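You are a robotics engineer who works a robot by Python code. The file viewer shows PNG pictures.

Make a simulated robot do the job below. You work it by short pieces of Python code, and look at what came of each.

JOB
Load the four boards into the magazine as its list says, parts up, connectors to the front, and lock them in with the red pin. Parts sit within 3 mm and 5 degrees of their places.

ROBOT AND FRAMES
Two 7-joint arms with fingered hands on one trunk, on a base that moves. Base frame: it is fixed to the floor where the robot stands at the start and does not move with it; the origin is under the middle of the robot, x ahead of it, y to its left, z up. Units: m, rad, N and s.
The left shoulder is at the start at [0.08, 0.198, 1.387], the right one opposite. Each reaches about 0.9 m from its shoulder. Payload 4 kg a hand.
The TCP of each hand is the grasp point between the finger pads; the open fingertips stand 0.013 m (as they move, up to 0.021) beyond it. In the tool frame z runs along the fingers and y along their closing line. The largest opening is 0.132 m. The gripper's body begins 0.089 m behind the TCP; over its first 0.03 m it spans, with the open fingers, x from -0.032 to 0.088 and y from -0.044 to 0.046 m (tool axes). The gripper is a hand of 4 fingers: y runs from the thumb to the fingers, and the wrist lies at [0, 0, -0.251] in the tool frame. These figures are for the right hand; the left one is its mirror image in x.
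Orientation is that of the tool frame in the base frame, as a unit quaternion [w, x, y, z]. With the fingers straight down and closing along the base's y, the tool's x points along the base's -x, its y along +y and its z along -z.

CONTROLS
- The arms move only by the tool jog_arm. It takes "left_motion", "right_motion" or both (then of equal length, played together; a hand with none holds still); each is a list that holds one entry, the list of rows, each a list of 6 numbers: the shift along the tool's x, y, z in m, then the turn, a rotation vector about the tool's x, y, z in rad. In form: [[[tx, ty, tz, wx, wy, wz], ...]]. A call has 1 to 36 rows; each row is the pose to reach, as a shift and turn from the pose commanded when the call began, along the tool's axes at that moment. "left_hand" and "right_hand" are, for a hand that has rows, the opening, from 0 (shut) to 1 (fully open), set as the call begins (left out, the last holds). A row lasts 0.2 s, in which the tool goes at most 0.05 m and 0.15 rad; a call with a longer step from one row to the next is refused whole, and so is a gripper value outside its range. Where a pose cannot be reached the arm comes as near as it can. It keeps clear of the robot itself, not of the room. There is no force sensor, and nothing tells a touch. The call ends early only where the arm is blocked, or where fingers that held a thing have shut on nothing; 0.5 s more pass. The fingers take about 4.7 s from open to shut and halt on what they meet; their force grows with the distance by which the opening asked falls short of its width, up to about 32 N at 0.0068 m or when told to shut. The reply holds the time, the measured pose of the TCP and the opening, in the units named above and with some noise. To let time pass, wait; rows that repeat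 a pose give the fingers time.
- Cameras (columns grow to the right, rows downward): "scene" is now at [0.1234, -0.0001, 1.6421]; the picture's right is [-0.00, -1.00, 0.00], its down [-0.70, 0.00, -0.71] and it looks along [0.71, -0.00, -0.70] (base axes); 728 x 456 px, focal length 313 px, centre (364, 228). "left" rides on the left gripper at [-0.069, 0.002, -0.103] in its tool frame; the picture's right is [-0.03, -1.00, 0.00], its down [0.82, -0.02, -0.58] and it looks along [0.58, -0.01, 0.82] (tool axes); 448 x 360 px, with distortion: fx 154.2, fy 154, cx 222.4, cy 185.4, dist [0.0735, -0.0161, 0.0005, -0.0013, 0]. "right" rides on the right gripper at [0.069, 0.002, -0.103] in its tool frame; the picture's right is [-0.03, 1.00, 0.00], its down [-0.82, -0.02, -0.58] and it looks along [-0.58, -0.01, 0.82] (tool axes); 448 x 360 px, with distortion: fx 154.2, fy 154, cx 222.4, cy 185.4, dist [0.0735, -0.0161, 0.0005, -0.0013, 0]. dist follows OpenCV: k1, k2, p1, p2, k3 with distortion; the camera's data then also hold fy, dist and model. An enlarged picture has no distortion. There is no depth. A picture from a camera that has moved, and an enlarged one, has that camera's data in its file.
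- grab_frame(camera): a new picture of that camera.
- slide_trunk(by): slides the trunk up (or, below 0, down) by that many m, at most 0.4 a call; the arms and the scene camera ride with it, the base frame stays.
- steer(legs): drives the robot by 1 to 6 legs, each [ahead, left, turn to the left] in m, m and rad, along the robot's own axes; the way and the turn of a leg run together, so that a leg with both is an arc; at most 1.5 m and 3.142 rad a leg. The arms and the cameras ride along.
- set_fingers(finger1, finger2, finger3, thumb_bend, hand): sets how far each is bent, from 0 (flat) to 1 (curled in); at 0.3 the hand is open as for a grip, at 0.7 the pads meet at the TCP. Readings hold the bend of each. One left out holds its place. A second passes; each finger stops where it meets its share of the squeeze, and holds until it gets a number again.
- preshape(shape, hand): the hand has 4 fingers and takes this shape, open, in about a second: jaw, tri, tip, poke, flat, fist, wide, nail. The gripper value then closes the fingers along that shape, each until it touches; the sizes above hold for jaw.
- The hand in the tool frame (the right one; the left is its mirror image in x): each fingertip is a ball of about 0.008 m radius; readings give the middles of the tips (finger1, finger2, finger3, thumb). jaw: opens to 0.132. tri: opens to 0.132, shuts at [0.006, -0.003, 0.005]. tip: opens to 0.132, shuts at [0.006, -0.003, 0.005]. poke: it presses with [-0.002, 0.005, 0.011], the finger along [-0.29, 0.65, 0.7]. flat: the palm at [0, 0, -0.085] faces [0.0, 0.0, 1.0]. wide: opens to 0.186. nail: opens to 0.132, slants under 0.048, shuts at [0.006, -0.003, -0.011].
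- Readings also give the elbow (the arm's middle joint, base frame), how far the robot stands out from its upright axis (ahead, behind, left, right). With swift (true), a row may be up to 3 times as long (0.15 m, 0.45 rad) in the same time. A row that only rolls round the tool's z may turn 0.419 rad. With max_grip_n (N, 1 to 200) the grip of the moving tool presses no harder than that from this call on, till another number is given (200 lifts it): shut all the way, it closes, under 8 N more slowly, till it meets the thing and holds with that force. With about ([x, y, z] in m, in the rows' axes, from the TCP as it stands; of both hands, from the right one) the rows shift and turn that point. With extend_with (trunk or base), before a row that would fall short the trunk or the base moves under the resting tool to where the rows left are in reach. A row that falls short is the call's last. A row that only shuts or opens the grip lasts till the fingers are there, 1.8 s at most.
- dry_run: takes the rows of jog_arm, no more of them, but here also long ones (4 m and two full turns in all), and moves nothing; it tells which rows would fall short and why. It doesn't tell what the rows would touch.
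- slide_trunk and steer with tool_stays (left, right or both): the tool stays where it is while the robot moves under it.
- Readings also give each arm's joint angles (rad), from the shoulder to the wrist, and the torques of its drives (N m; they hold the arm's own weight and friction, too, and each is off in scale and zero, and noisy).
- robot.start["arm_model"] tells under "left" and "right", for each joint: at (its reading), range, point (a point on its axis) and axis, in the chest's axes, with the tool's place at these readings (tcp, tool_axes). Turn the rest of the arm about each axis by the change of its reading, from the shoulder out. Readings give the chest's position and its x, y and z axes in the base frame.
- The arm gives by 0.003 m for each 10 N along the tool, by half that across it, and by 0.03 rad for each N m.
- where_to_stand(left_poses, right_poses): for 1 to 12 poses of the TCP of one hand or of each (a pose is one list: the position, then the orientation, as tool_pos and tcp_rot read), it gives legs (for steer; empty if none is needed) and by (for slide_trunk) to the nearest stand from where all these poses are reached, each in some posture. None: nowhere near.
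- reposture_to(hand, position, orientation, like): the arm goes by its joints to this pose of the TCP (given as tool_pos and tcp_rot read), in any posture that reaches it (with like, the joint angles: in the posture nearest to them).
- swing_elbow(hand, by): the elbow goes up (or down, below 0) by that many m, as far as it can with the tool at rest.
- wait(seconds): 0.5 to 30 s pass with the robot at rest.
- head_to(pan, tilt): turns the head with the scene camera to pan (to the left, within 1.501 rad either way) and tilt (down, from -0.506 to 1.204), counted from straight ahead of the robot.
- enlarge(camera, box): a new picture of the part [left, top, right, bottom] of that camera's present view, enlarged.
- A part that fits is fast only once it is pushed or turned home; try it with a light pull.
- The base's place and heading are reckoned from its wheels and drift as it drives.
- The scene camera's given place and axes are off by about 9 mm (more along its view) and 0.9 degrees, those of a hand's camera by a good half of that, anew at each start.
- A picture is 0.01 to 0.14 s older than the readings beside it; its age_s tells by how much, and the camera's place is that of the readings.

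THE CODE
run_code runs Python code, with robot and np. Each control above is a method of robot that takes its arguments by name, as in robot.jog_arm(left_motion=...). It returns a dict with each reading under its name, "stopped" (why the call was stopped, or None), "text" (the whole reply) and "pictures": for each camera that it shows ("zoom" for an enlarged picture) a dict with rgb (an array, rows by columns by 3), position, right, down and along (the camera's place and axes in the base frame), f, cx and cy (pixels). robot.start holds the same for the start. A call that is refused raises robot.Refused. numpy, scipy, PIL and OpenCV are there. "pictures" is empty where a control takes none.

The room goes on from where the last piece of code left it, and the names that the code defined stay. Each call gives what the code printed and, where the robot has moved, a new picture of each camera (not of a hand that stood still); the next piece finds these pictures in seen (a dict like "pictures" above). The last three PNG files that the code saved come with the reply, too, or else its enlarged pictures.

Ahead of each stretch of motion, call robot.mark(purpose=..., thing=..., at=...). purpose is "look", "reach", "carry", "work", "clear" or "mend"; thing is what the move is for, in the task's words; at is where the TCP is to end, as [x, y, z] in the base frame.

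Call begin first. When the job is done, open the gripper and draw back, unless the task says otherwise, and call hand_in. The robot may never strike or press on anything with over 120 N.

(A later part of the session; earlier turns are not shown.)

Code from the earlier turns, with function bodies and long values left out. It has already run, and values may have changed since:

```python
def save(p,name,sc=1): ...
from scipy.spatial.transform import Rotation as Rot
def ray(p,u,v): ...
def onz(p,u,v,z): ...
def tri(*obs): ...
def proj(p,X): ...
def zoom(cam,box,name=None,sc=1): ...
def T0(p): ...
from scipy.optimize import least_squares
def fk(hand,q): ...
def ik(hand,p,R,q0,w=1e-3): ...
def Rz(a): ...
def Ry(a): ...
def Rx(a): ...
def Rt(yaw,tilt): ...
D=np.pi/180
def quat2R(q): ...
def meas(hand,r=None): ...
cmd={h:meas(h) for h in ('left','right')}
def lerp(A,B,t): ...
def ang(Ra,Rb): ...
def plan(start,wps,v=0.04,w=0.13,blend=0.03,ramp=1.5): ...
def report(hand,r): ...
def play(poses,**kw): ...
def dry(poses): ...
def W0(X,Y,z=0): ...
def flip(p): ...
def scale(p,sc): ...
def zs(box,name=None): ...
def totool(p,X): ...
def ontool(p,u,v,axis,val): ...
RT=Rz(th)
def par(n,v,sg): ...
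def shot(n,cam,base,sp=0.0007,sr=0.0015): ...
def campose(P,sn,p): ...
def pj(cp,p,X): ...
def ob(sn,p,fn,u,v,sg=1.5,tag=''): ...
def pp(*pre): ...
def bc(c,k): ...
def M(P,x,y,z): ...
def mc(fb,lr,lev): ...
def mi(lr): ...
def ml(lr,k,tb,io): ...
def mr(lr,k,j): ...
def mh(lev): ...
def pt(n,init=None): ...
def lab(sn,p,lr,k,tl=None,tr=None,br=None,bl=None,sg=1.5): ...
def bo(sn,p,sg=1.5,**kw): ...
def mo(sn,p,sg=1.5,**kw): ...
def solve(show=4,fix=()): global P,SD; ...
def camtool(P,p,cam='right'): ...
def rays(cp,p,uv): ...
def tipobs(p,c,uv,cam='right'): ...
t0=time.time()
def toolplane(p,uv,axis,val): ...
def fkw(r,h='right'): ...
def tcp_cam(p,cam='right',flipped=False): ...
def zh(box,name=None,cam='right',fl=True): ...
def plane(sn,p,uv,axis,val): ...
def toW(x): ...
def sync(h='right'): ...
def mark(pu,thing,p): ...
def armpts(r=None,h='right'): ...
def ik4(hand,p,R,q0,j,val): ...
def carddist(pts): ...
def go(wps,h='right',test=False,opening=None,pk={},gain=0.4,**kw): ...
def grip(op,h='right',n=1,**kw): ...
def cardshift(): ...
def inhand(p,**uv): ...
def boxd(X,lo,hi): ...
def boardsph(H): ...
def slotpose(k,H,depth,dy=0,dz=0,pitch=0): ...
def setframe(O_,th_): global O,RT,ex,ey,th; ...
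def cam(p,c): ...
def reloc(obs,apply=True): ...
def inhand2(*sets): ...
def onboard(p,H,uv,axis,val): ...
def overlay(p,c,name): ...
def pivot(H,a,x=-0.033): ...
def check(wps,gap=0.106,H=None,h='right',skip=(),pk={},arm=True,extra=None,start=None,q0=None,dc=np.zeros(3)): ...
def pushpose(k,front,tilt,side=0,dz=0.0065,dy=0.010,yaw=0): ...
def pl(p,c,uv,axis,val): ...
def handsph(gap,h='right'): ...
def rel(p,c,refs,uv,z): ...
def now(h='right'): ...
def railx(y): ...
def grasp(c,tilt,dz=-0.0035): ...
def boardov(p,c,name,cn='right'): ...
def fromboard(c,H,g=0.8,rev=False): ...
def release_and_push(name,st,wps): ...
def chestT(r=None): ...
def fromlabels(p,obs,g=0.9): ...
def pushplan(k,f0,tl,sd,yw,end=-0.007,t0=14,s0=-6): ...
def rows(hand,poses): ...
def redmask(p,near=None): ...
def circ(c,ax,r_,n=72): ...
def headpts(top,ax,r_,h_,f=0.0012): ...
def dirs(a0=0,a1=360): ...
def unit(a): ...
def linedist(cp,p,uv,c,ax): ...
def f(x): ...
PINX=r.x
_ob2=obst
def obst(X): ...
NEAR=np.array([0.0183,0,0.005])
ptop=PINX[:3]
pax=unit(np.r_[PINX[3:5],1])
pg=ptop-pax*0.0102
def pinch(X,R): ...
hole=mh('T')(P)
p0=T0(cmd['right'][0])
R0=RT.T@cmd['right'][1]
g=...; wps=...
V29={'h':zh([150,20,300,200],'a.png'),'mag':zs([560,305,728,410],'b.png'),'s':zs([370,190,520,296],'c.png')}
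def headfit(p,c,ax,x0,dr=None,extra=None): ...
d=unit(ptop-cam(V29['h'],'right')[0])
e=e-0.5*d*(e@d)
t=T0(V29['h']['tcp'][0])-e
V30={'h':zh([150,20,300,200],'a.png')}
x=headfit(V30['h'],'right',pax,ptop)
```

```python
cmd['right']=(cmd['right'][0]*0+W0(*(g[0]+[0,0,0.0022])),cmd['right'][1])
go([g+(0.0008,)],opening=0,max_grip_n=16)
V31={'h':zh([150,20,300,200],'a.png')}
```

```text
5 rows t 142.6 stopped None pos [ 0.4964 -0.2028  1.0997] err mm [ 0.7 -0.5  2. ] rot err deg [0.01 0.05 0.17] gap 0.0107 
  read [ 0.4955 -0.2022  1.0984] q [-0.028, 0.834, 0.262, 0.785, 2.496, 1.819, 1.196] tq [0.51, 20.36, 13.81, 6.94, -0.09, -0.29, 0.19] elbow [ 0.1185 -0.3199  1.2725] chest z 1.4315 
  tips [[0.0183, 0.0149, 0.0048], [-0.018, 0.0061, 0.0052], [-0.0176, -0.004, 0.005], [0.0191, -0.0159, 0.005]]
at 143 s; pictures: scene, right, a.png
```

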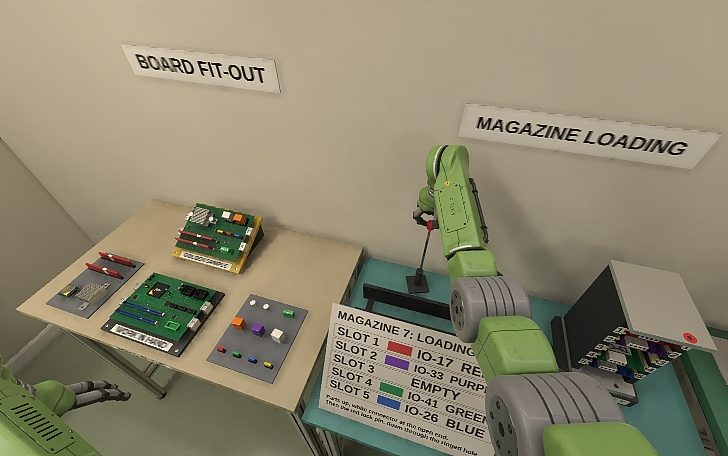

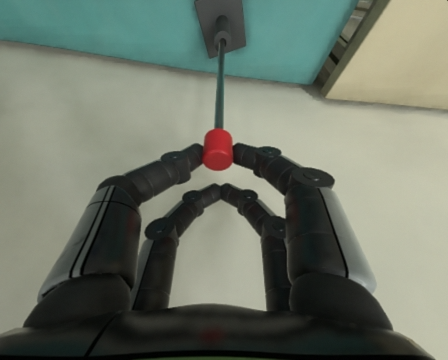

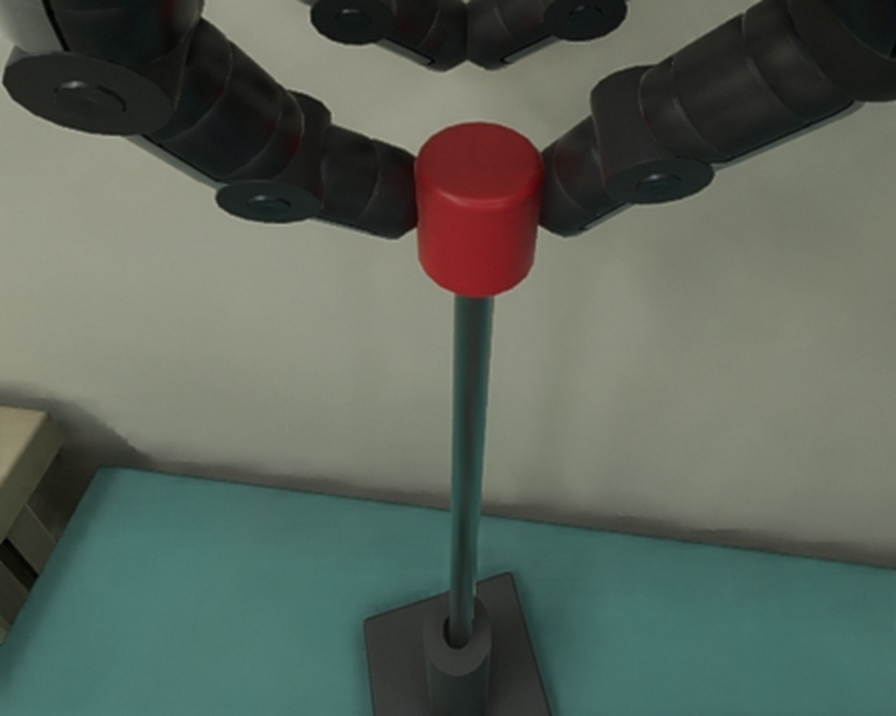

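```python
mark('carry','red pin',pinch(hole+[0,0,0.014],Rt(-10*D,22*D))[0])
p0=T0(cmd['right'][0]);R0=RT.T@cmd['right'][1]
go([(p0+pax*0.05,R0,0.014)])
V32={'h':zh([150,20,300,200],'a.png'),'s':zs([370,190,520,296],'c.png')}
```

```text
6 rows t 144.1 stopped None pos [ 0.4967 -0.2036  1.1483] err mm [ 0.4 -0.  -0.1] rot err deg [-0.01 -0.03  0.11] gap 0.0107 
  read [ 0.4967 -0.2028  1.1481] q [-0.026, 0.864, 0.33, 0.784, 2.431, 1.951, 1.121] tq [0.43, 20.48, 13.68, 6.82, -0.16, -0.2, 0.16] elbow [ 0.123  -0.3167  1.2956] chest z 1.4315 
  tips [[0.0183, 0.0149, 0.0048], [-0.018, 0.0061, 0.0052], [-0.0176, -0.004, 0.005], [0.0191, -0.0159, 0.005]]
at 144 s; pictures: scene, right, a.png, c.png
```

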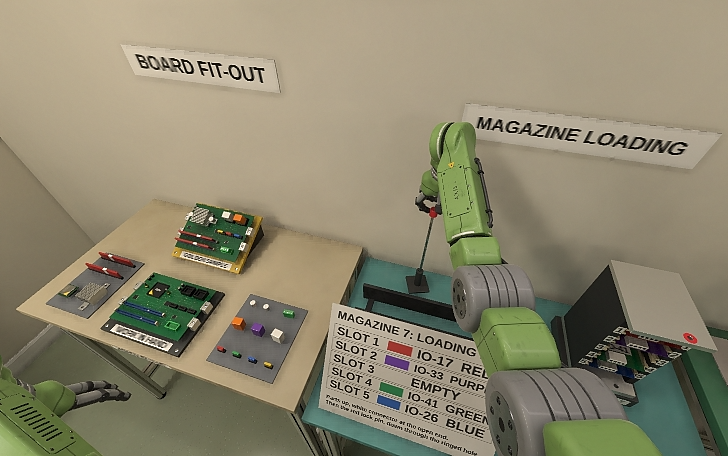

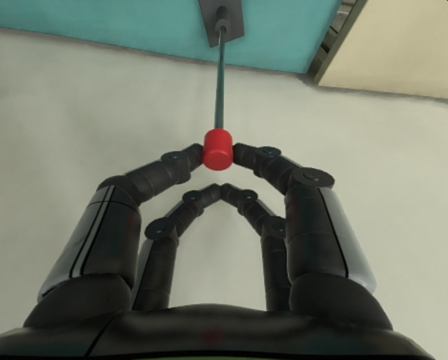

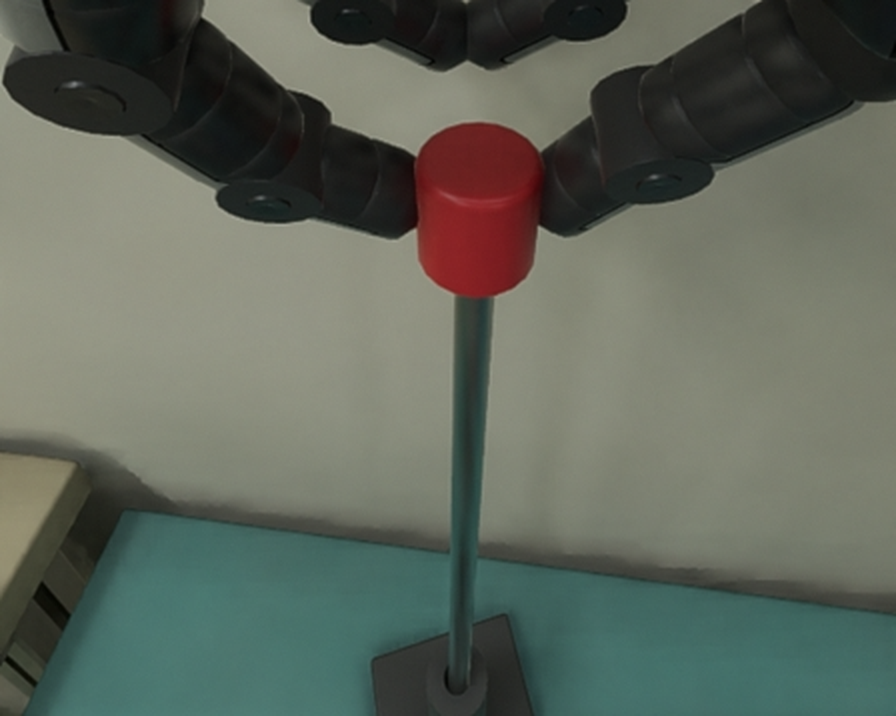

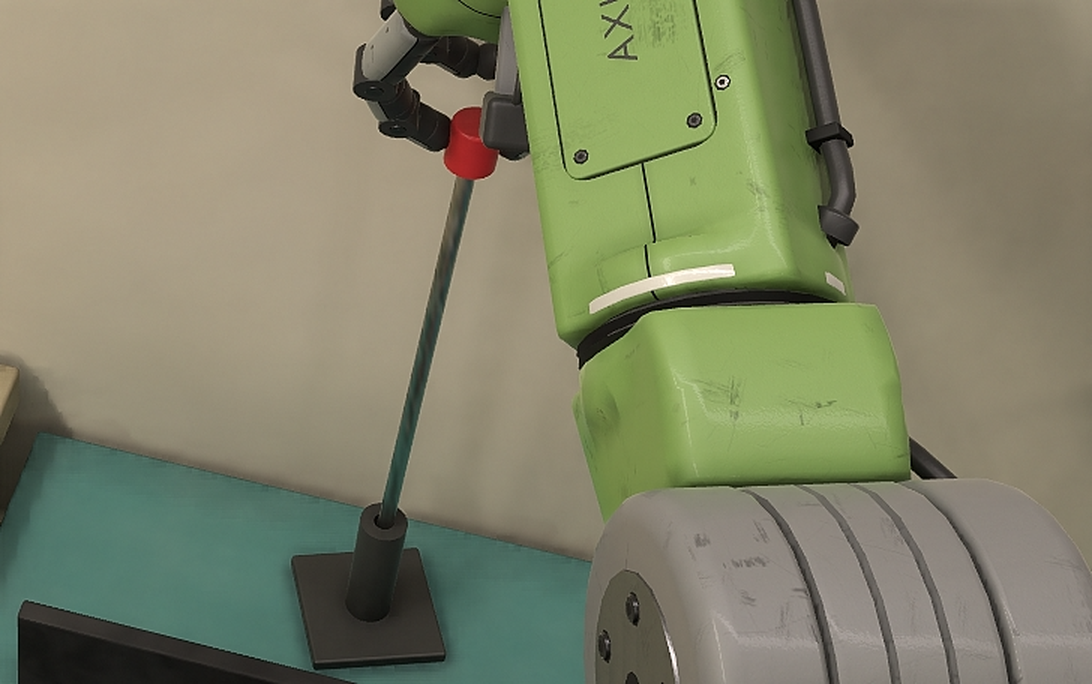

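```python
p0=T0(cmd['right'][0]);R0=RT.T@cmd['right'][1]
axT=R0.T@unit(np.array([0.004,-0.018,1]));topT=np.array([0.0186,0,0.005])+axT*0.008
def upright(R,axT):
    a=R@axT;v=np.cross(a,[0,0,1]);return Rot.from_rotvec(v).as_matrix()@R
Ri=upright(Rt(-10*D,22*D),axT);LP=0.290
def tippose(X,R): return np.array(X)-R@(topT-axT*LP),R
end=tippose(hole+[0,0,0.017],Ri);print(end)
wps=[(p0+pax*0.065,R0,0.018,0.02),((0.44,-0.36,1.37),upright(Rt(2*D,22*D),axT),0.032,0.07),((0.345,-0.62,1.43),upright(Rt(-7*D,22*D),axT),0.032,0.05),end+(0.022,)]
pk=dict(ramp=3)
pinS=np.array([np.r_[topT-axT*l,0.004] for l in np.linspace(0.03,LP,15)])
PIN_IN_STAND=False
check(wps,gap=0.02,pk=pk,extra=pinS)
if go(wps,test=True,pk=pk):
    go(wps,pk=pk)
    V33={'h':zh([150,0,300,190],'a.png'),'h2':zh([185,0,260,60],'b.png'),'s':zs([630,280,728,356],'c.png')}
```

```text
(array([ 0.2998, -0.74  ,  1.421 ]), array([[-0.9138,  0.1736,  0.3671],
       [ 0.1541,  0.9846, -0.082 ],
       [-0.3757, -0.0183, -0.9266]]))
clearances {'hand-wall': (0.0221, 4), 'load-top': (0.0128, 29), 'load-wallL': (0.0291, 24)} of 29 
  q end [ 1.01  0.86  1.36  0.17  2.1   2.8  -0.07] min [-0.03  0.71  0.33  0.14  1.91  1.96 -0.07] max [1.01 0.93 1.51 0.78 2.43 2.85 1.12] ikerr 0.0
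29 rows: every row is in reach

29 rows t 151.1 stopped None pos [ 0.2981 -0.7389  1.4183] err mm [-1.8  1.1 -2.7] rot err deg [ 0.07 -0.07 -0.07] gap 0.0108 
  read [ 0.2982 -0.7384  1.4192] q [1.012, 0.843, 1.401, 0.152, 2.112, 2.784, -0.054] tq [0.39, 17.28, 10.65, 5.68, 0.13, 0.16, 0.17] elbow [ 0.0249 -0.5675  1.4537] chest z 1.4307 
  tips [[0.0177, 0.0162, 0.0037], [-0.018, 0.0061, 0.0052], [-0.0176, -0.004, 0.005], [0.0188, -0.0154, 0.0038]]
at 151 s; pictures: scene, right, a.png, b.png, c.png
```

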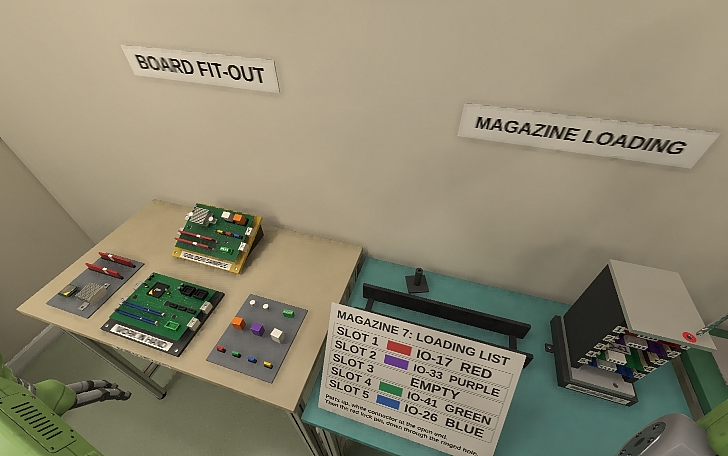

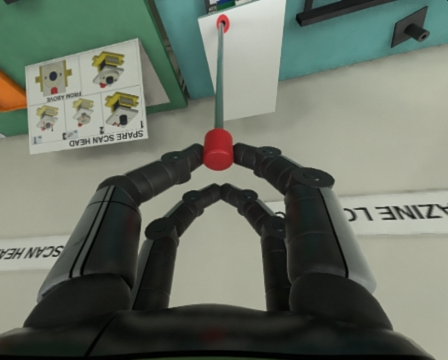

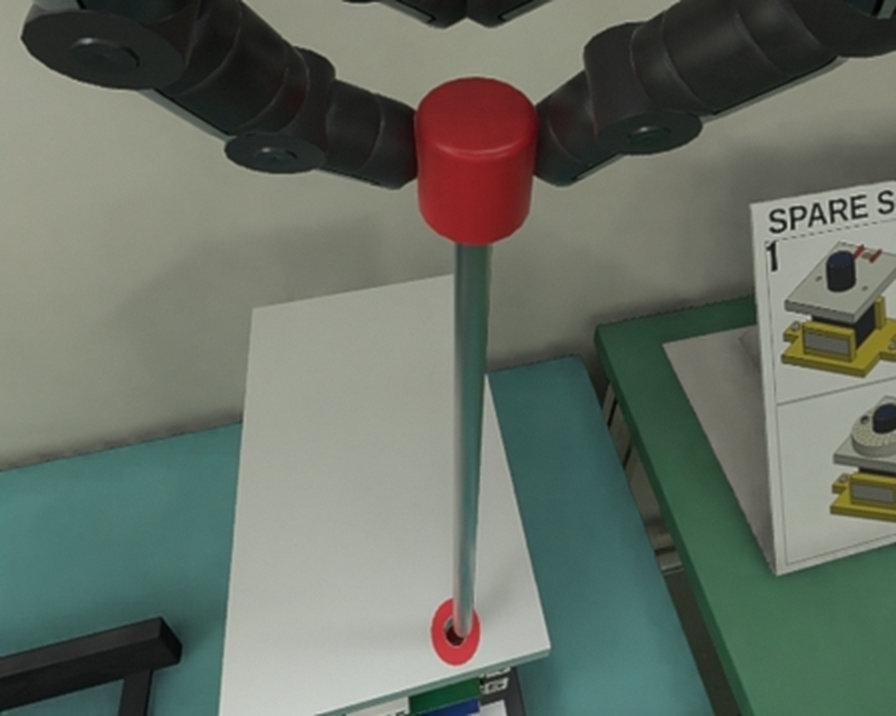

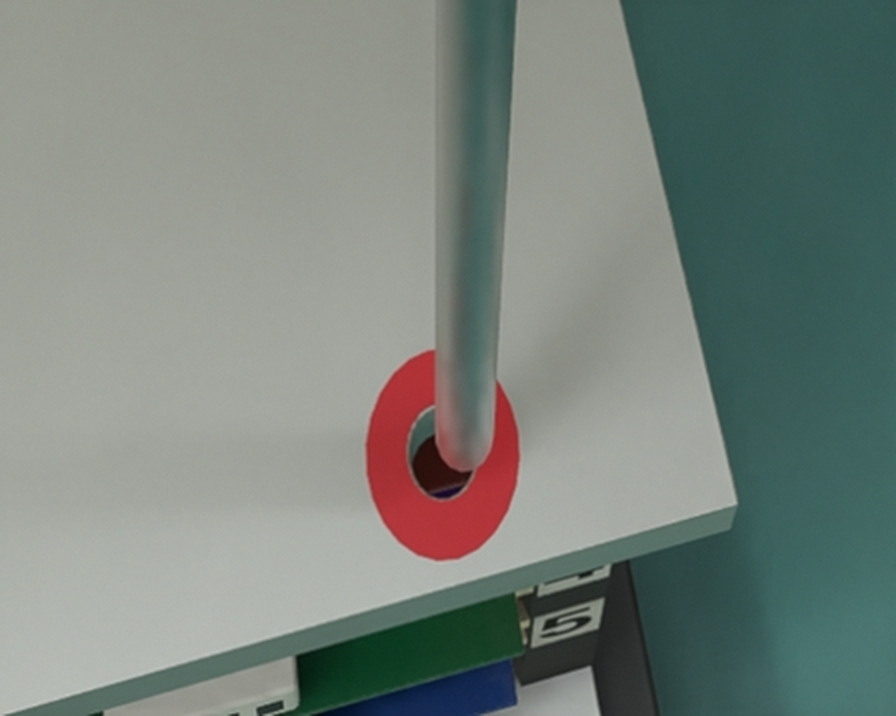

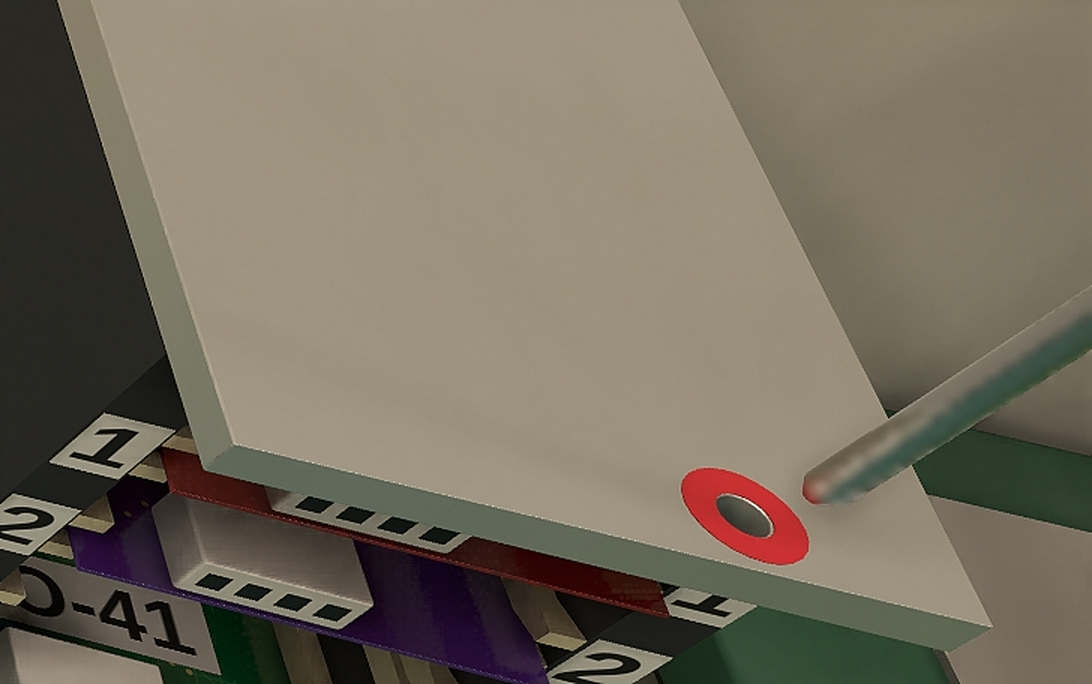

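```python
def aimed(p,c,X,uv):
    o,R=cam(p,c);a=rays((o,R),p,uv)[0];b=unit(X-o);v=np.cross(a,b);print(c,'aim corr mm',round(np.linalg.norm(v)*np.linalg.norm(X-o)*1000,1))
    return o,Rot.from_rotvec(v).as_matrix()@R
x=headfit(V33['h'],'right',np.array([0,0,1.]),now()[0]+now()[1]@topT)
topT=totool(V33['h'],W0(*x));print(topT)
ch=aimed(V33['h2'],'right',hole,(443,452.5));cs=aimed(V33['s'],'scene',hole,(745,515.5))
def axfit(top,zref,sets):
    def f(t):
        c=np.r_[t[:2],zref];ax=unit(top-c)
        return np.concatenate([np.abs(linedist(cp,p,uv,c,ax))-t[2] for cp,p,uv in sets])*1000
    r=least_squares(f,np.r_[t0,0.0035],x_scale=0.001);print('axis at ref mm',((r.x[:2]-hole[:2])*1000).round(2),'r',r.x[2].round(4),'res',r.fun.round(2),'top',((top-hole)*1000).round(1));return np.r_[r.x[:2],zref]
t0=hole[:2]+[-0.002,-0.003]
c=axfit(x,hole[2],[(ch,V33['h2'],[(436,400),(496,400),(435,50),(515,50)]),(cs,V33['s'],[(888,417),(1085,295),(913,464),(1088,351)])])
ax=unit(x-c);d=rays(cs,V33['s'],(820,489))[0];t=np.linalg.lstsq(np.c_[ax,-d],cs[0]-c,rcond=None)[0];print('tip ball centre height',t[0],'len',np.linalg.norm(x-c)-t[0]+0.002,'lean deg',ax/D)
p=zh([185,0,260,60],'b.png')
```

```text
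head [ 0.2816 -0.7363  1.4152] [-1.3  0.1  0.5] res 3.2
[ 0.0164 -0.     -0.004 ]
right aim corr mm 1.3
scene aim corr mm 0.2
axis at ref mm [-3.41 -2.4 ] r 0.0039 res [ 0.07  0.02  0.08  0.21  0.52 -0.77 -0.14  0.01] top [ -3.1   1.2 304.8]
tip ball centre height 0.017919150859617983 len 0.28894985658870825 lean deg [ 0.0579  0.6774 57.2917]
at 151 s; pictures: b.png
```

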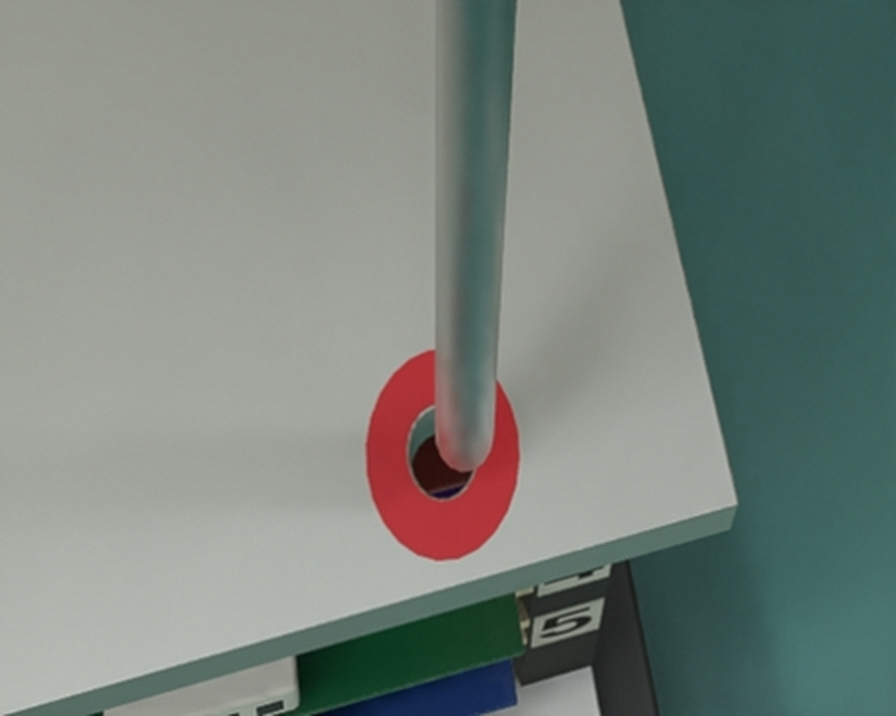

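```python
tp,tR=T0(V33['h']['tcp'][0]),RT.T@V33['h']['tcp'][1]
tip=c+ax*0.016
def nudge(tip,newtip,rotvec):
    p0=T0(cmd['right'][0]);R0=RT.T@cmd['right'][1];Q=Rot.from_rotvec(rotvec).as_matrix()
    return np.array(newtip)+Q@(p0-tip),Q@R0
w=nudge(tip,hole+[0,0,0.004],[0.55*D,0,0])
go([w+(0.004,)],gain=0)
V34={'h':zh([150,0,300,190]),'h2':zh([185,0,260,60],'b.png'),'s':zs([630,280,728,356],'c.png')}
```

```text
5 rows t 152.2 stopped None pos [ 0.2997 -0.7401  1.4075] err mm [-2.8  0.1 -0.4] rot err deg [-0.03  0.2  -0.03] gap 0.0108 
  read [ 0.3015 -0.7394  1.4076] q [1.014, 0.817, 1.391, 0.176, 2.124, 2.777, -0.047] tq [0.8, 16.89, 11.39, 6.5, 0.16, 0.08, 0.22] elbow [ 0.0265 -0.5691  1.4437] chest z 1.4307 
  tips [[0.0177, 0.0162, 0.0037], [-0.018, 0.0061, 0.0052], [-0.0176, -0.004, 0.005], [0.0188, -0.0154, 0.0038]]
at 152 s; pictures: scene, right, b.png, c.png
```

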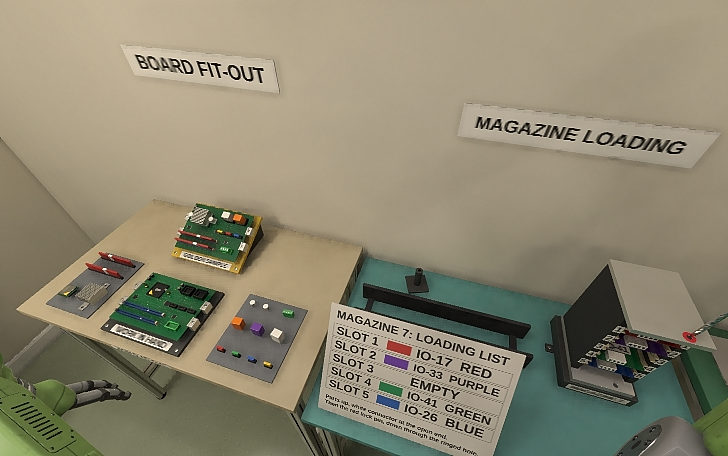

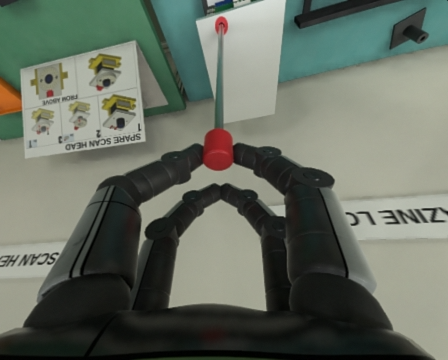

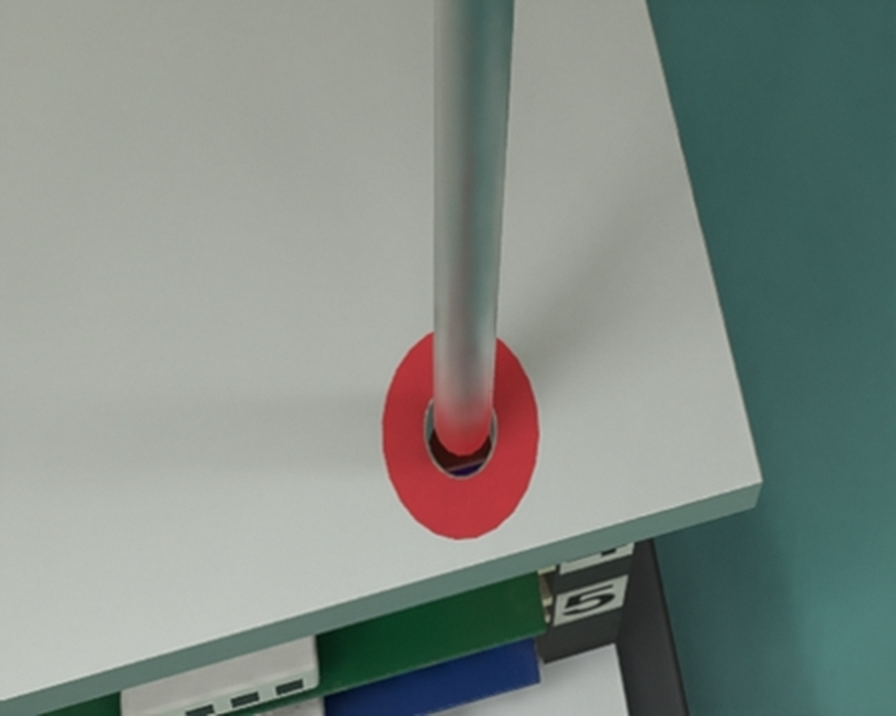

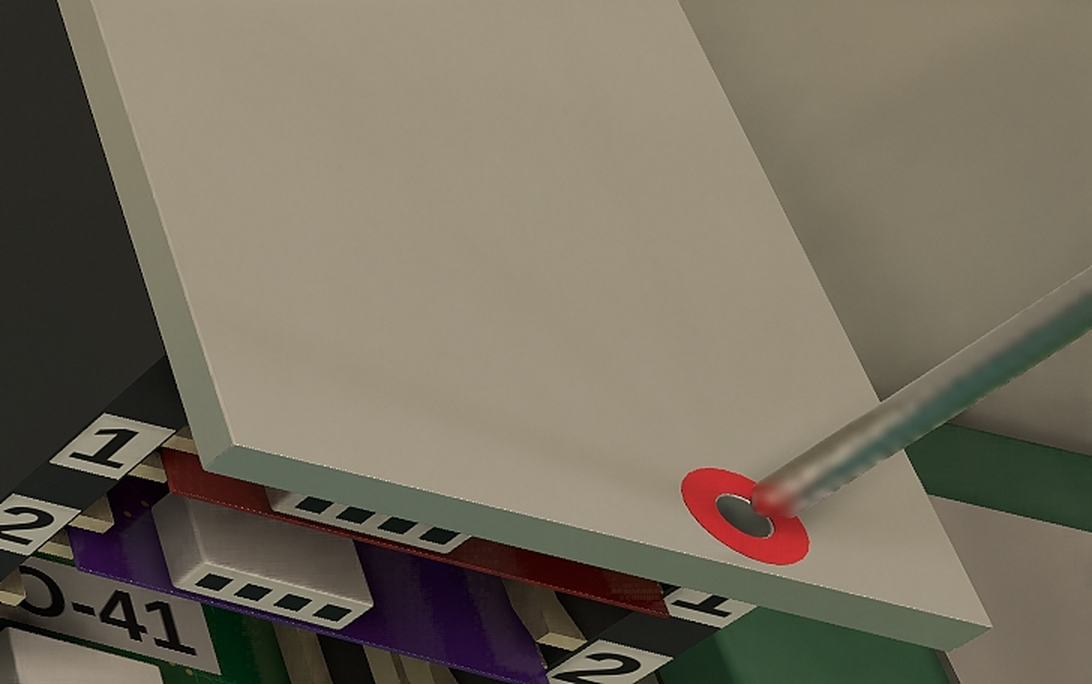

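```python
x=headfit(V34['h'],'right',np.array([0,0,1.]),now()[0]+now()[1]@topT)
ch=aimed(V34['h2'],'right',hole,(460.5,431));cs=aimed(V34['s'],'scene',hole,(745,515.5));t0=hole[:2]
c=axfit(x,hole[2],[(ch,V34['h2'],[(434,380),(495,380),(434,50),(513,50)]),(cs,V34['s'],[(880,402),(1085,270),(905,449),(1088,332)])])
p0=T0(cmd['right'][0]);R0=RT.T@cmd['right'][1];e=np.clip(hole-c,-0.0012,0.0012)
mark('work','red pin',tippose(hole+[0,0,-0.266],R0)[0])
go([(p0+e+[0,0,-0.004],R0,0.004),(p0+e+[0,0,-0.026],R0,0.006)],gain=0,pk=dict(blend=0.002))
V35={'h':zh([150,0,300,190],'a.png'),'h2':zh([185,0,260,60],'b.png'),'s':zs([630,280,728,356],'c.png')}
```

```text
head [ 0.282  -0.7375  1.4051] [-1.3 -0.3 -0. ] res 2.8
right aim corr mm 0.4
scene aim corr mm 0.1
axis at ref mm [-0.71 -0.2 ] r 0.004 res [-0.   -0.01  0.    0.01  0.11 -0.11  0.08 -0.08] top [ -2.6   0.  294.7]
7 rows t 154.1 stopped None pos [ 0.3026 -0.7402  1.3805] err mm [-0.7 -0.2 -1.3] rot err deg [-0.07  0.22  0.02] gap 0.0108 
  read [ 0.3033 -0.7391  1.3806] q [1.011, 0.712, 1.393, 0.271, 2.15, 2.745, -0.017] tq [0.69, 17.22, 11.19, 5.87, 0.23, 0.08, 0.15] elbow [ 0.026  -0.5694  1.4234] chest z 1.4307 
  tips [[0.0177, 0.0162, 0.0037], [-0.018, 0.0061, 0.0052], [-0.0176, -0.004, 0.005], [0.0188, -0.0154, 0.0038]]
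at 154 s; pictures: scene, right, a.png, b.png, c.png
```

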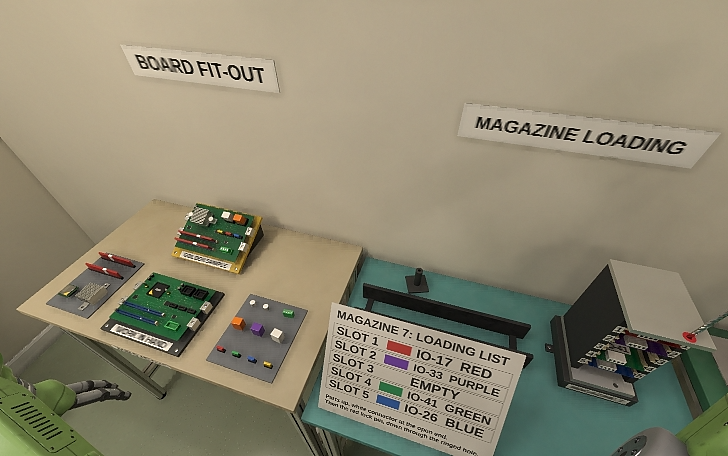

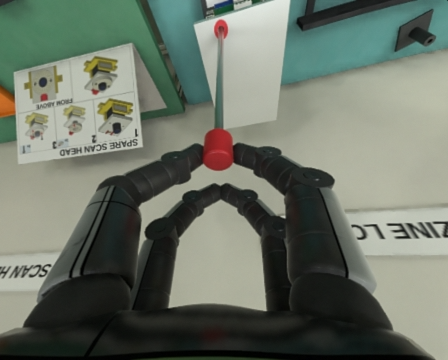

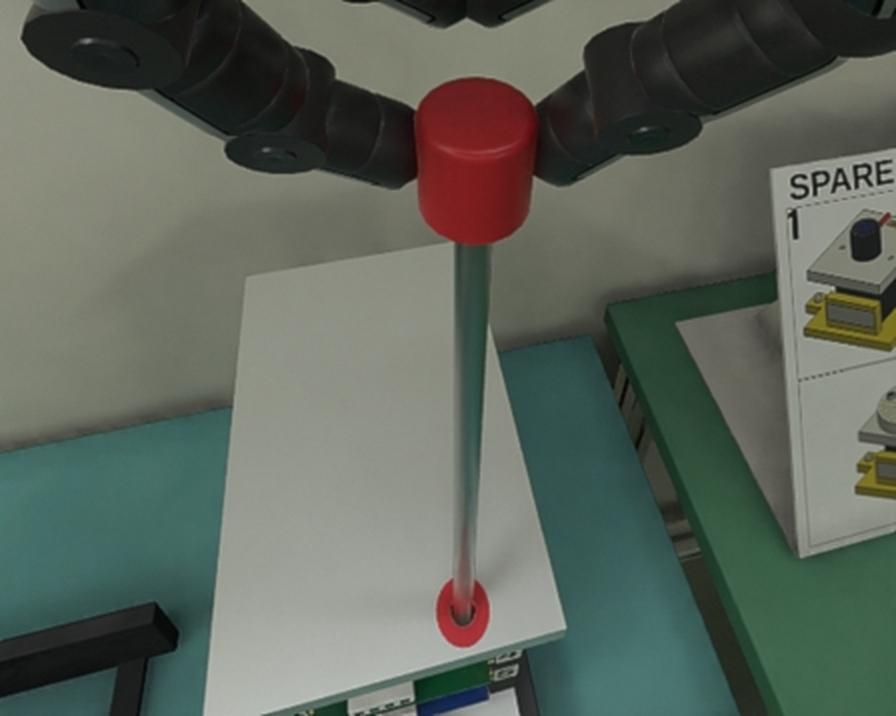

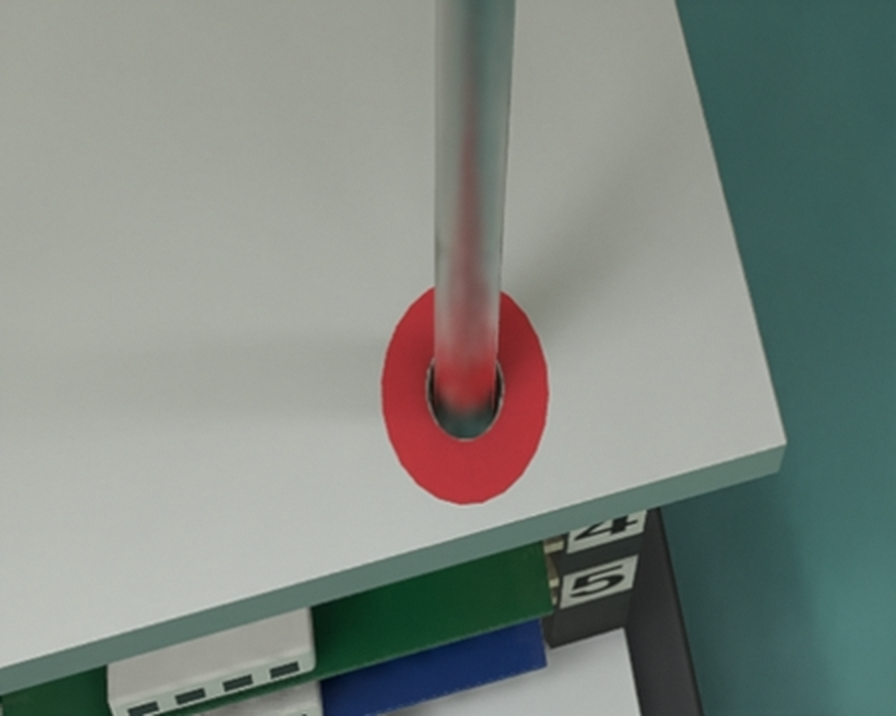

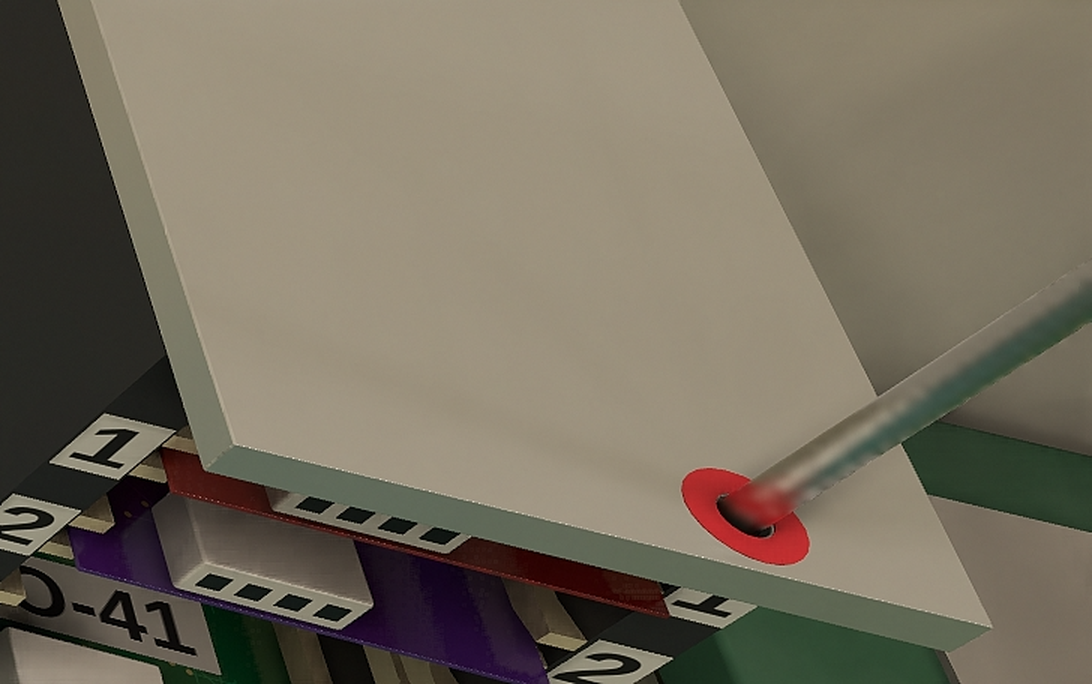

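```python
p0=T0(cmd['right'][0]);R0=RT.T@cmd['right'][1]
go([(p0+[0,0,-0.125],R0,0.013)],gain=0,pk=dict(ramp=2))
V36={'h':zh([150,0,300,190],'a.png'),'h2':zh([175,0,270,100],'b.png'),'s':zs([590,305,728,400],'c.png')}
```

```text
12 rows t 156.7 stopped None pos [ 0.3012 -0.7391  1.2558] err mm [-2.   0.9 -1.1] rot err deg [ 0.01  0.25 -0.01] gap 0.0108 
  read [ 0.3015 -0.7385  1.2559] q [1.011, 0.307, 1.379, 0.569, 2.375, 2.463, 0.19] tq [0.46, 15.51, 13.44, 6.7, 0.13, -0.03, 0.17] elbow [ 0.0054 -0.5512  1.3259] chest z 1.4302 
  tips [[0.0177, 0.0162, 0.0037], [-0.018, 0.0061, 0.0052], [-0.0176, -0.004, 0.005], [0.0188, -0.0154, 0.0038]]
at 157 s; pictures: scene, right, a.png, b.png, c.png
```

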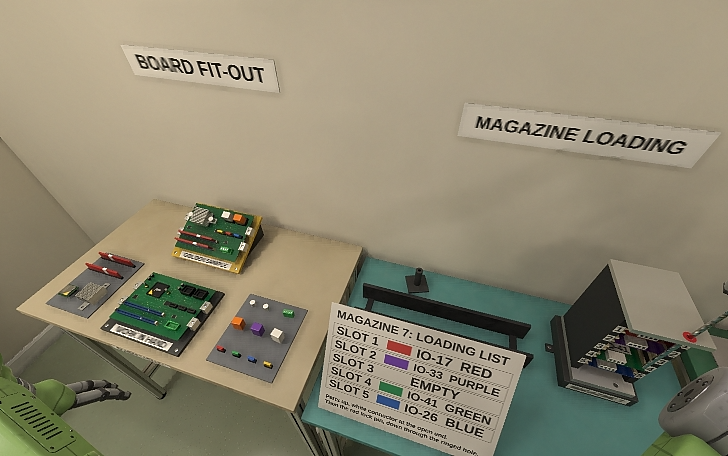

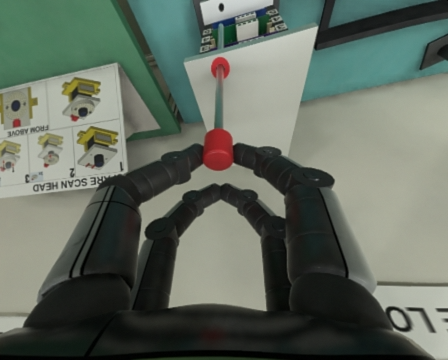

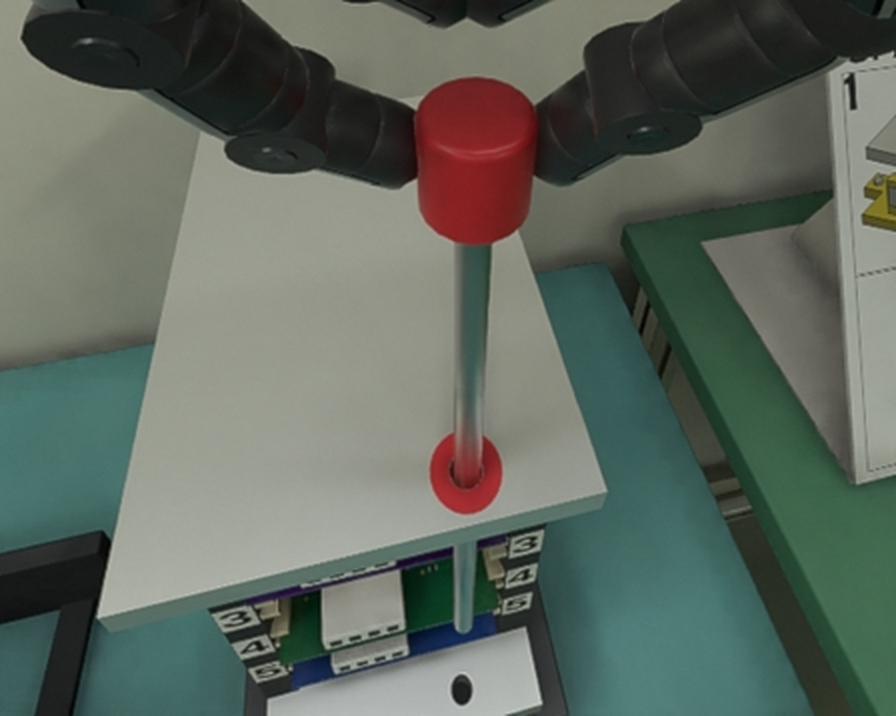

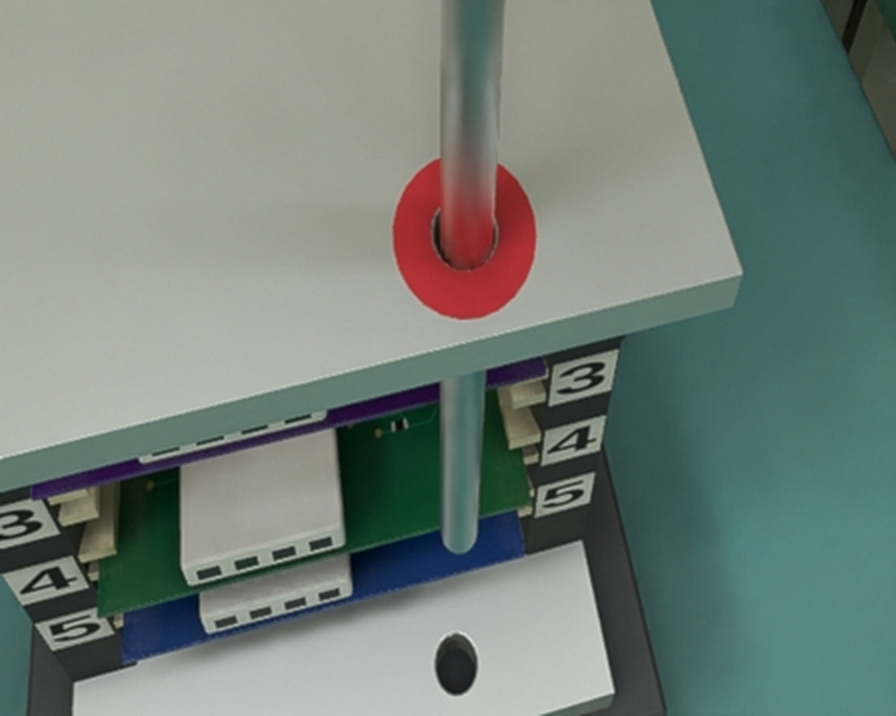

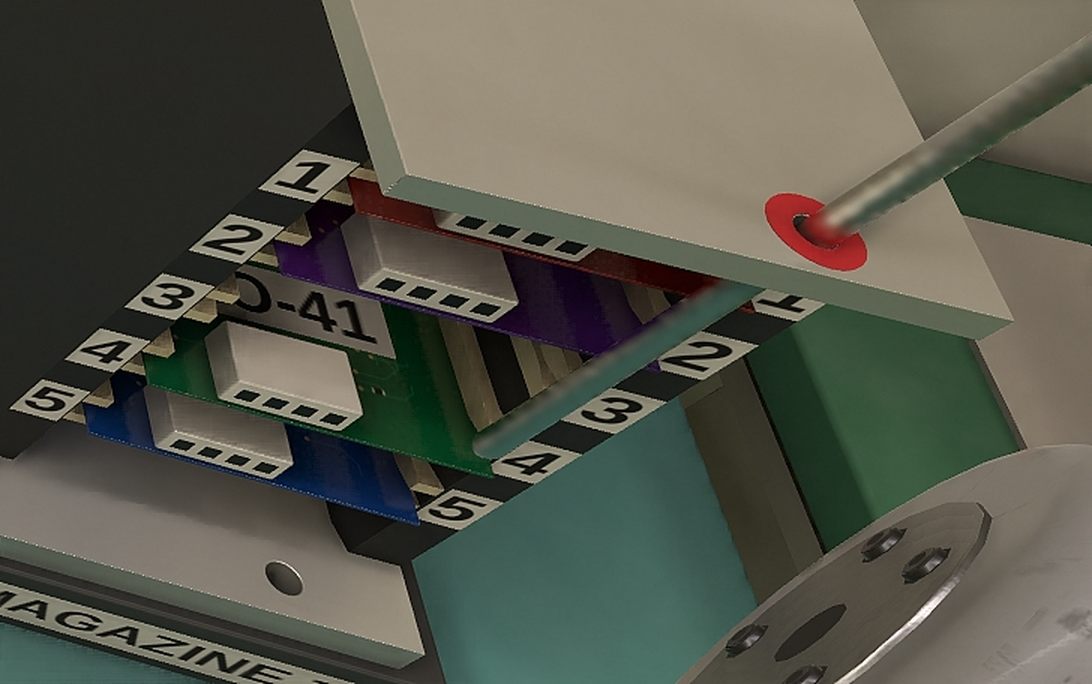

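```python
holeB=mh('B')(P)
def aimed2(p,c,refs):
    o,R=cam(p,c)
    f=lambda x:np.r_[np.concatenate([pj((o+x[3:],Rot.from_rotvec(x[:3]).as_matrix()@R),p,X)-uv for X,uv in refs])/0.3,x[:3]/0.003,x[3:]/0.0015]
    x=least_squares(f,np.zeros(6),x_scale=0.001).x;return o+x[3:],Rot.from_rotvec(x[:3]).as_matrix()@R
def axfit2(sets):
    def f(t):
        a=hole+np.r_[t[:2],0];b=holeB+np.r_[t[2:4],0];ax=unit(a-b)
        return np.concatenate([np.abs(linedist(cp,p,uv,a,ax))-t[4] for cp,p,uv in sets])*1000
    r=least_squares(f,[0,0,0,0,0.004],x_scale=0.001);print('at top hole',(r.x[:2]*1000).round(2),'at bottom hole',(r.x[2:4]*1000).round(2),'r',r.x[4].round(4),'res',r.fun.round(2));return r.x
ch=aimed2(V36['h2'],'right',[(hole,(464.7,234)),(holeB,(456.5,663.5))]);cs=aimed2(V36['s'],'scene',[(hole,(816,231)),(holeB,(284,577))])
t=axfit2([(ch,V36['h2'],[(441,20),(504,20),(440,170),(498,170),(440,400),(485,400),(442,520),(478,520)]),(cs,V36['s'],[(925,141),(1085,38),(944,179),(1088,83),(708,289),(750,296),(500,419),(522,442)])])
a=hole+np.r_[t[:2],0];b=holeB+np.r_[t[2:4],0];ax=unit(a-b)
d=rays(cs,V36['s'],(486,446))[0];u=np.linalg.lstsq(np.c_[ax,-d],cs[0]-b,rcond=None)[0];print('tip above bottom plate',u[0]-0.002)
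```

```text
at top hole [-1.02 -0.1 ] at bottom hole [-0.24  0.14] r 0.0038 res [ 0.1   0.12  0.26  0.36  0.33  0.22 -0.03  0.06  0.22  0.02  0.43 -0.35 -0.94 -0.56  0.06 -0.28]
tip above bottom plate 0.11182875555962342
at 157 s; pictures: none, as the robot has not moved
```

```python
p0=T0(cmd['right'][0]);R0=RT.T@cmd['right'][1]
go([(p0+[0.0011,0,-0.025],Ry(0.1*D)@R0,0.010),(p0+[0.0014,0,-0.103],Ry(0.15*D)@R0,0.011)],gain=0,pk=dict(ramp=2,blend=0.005))
V37={'h':zh([150,0,300,190],'a.png'),'h2':zh([185,0,260,60],'b.png'),'s':zs([590,305,728,400],'c.png')}
```

```text
12 rows t 159.4 stopped None pos [ 0.303  -0.739   1.1537] err mm [-1.7  1.  -0.1] rot err deg [-0.09  0.05  0.  ] gap 0.0108 
  read [ 0.3033 -0.7384  1.1529] q [1.007, 0.129, 1.218, 0.756, 2.548, 2.196, 0.347] tq [0.05, 14.51, 14.18, 7.33, 0.21, -0.1, 0.23] elbow [-0.008  -0.5398  1.2651] chest z 1.4316 
  tips [[0.0177, 0.0162, 0.0037], [-0.018, 0.0061, 0.0052], [-0.0176, -0.004, 0.005], [0.0188, -0.0154, 0.0038]]
at 159 s; pictures: scene, right, a.png, b.png, c.png
```

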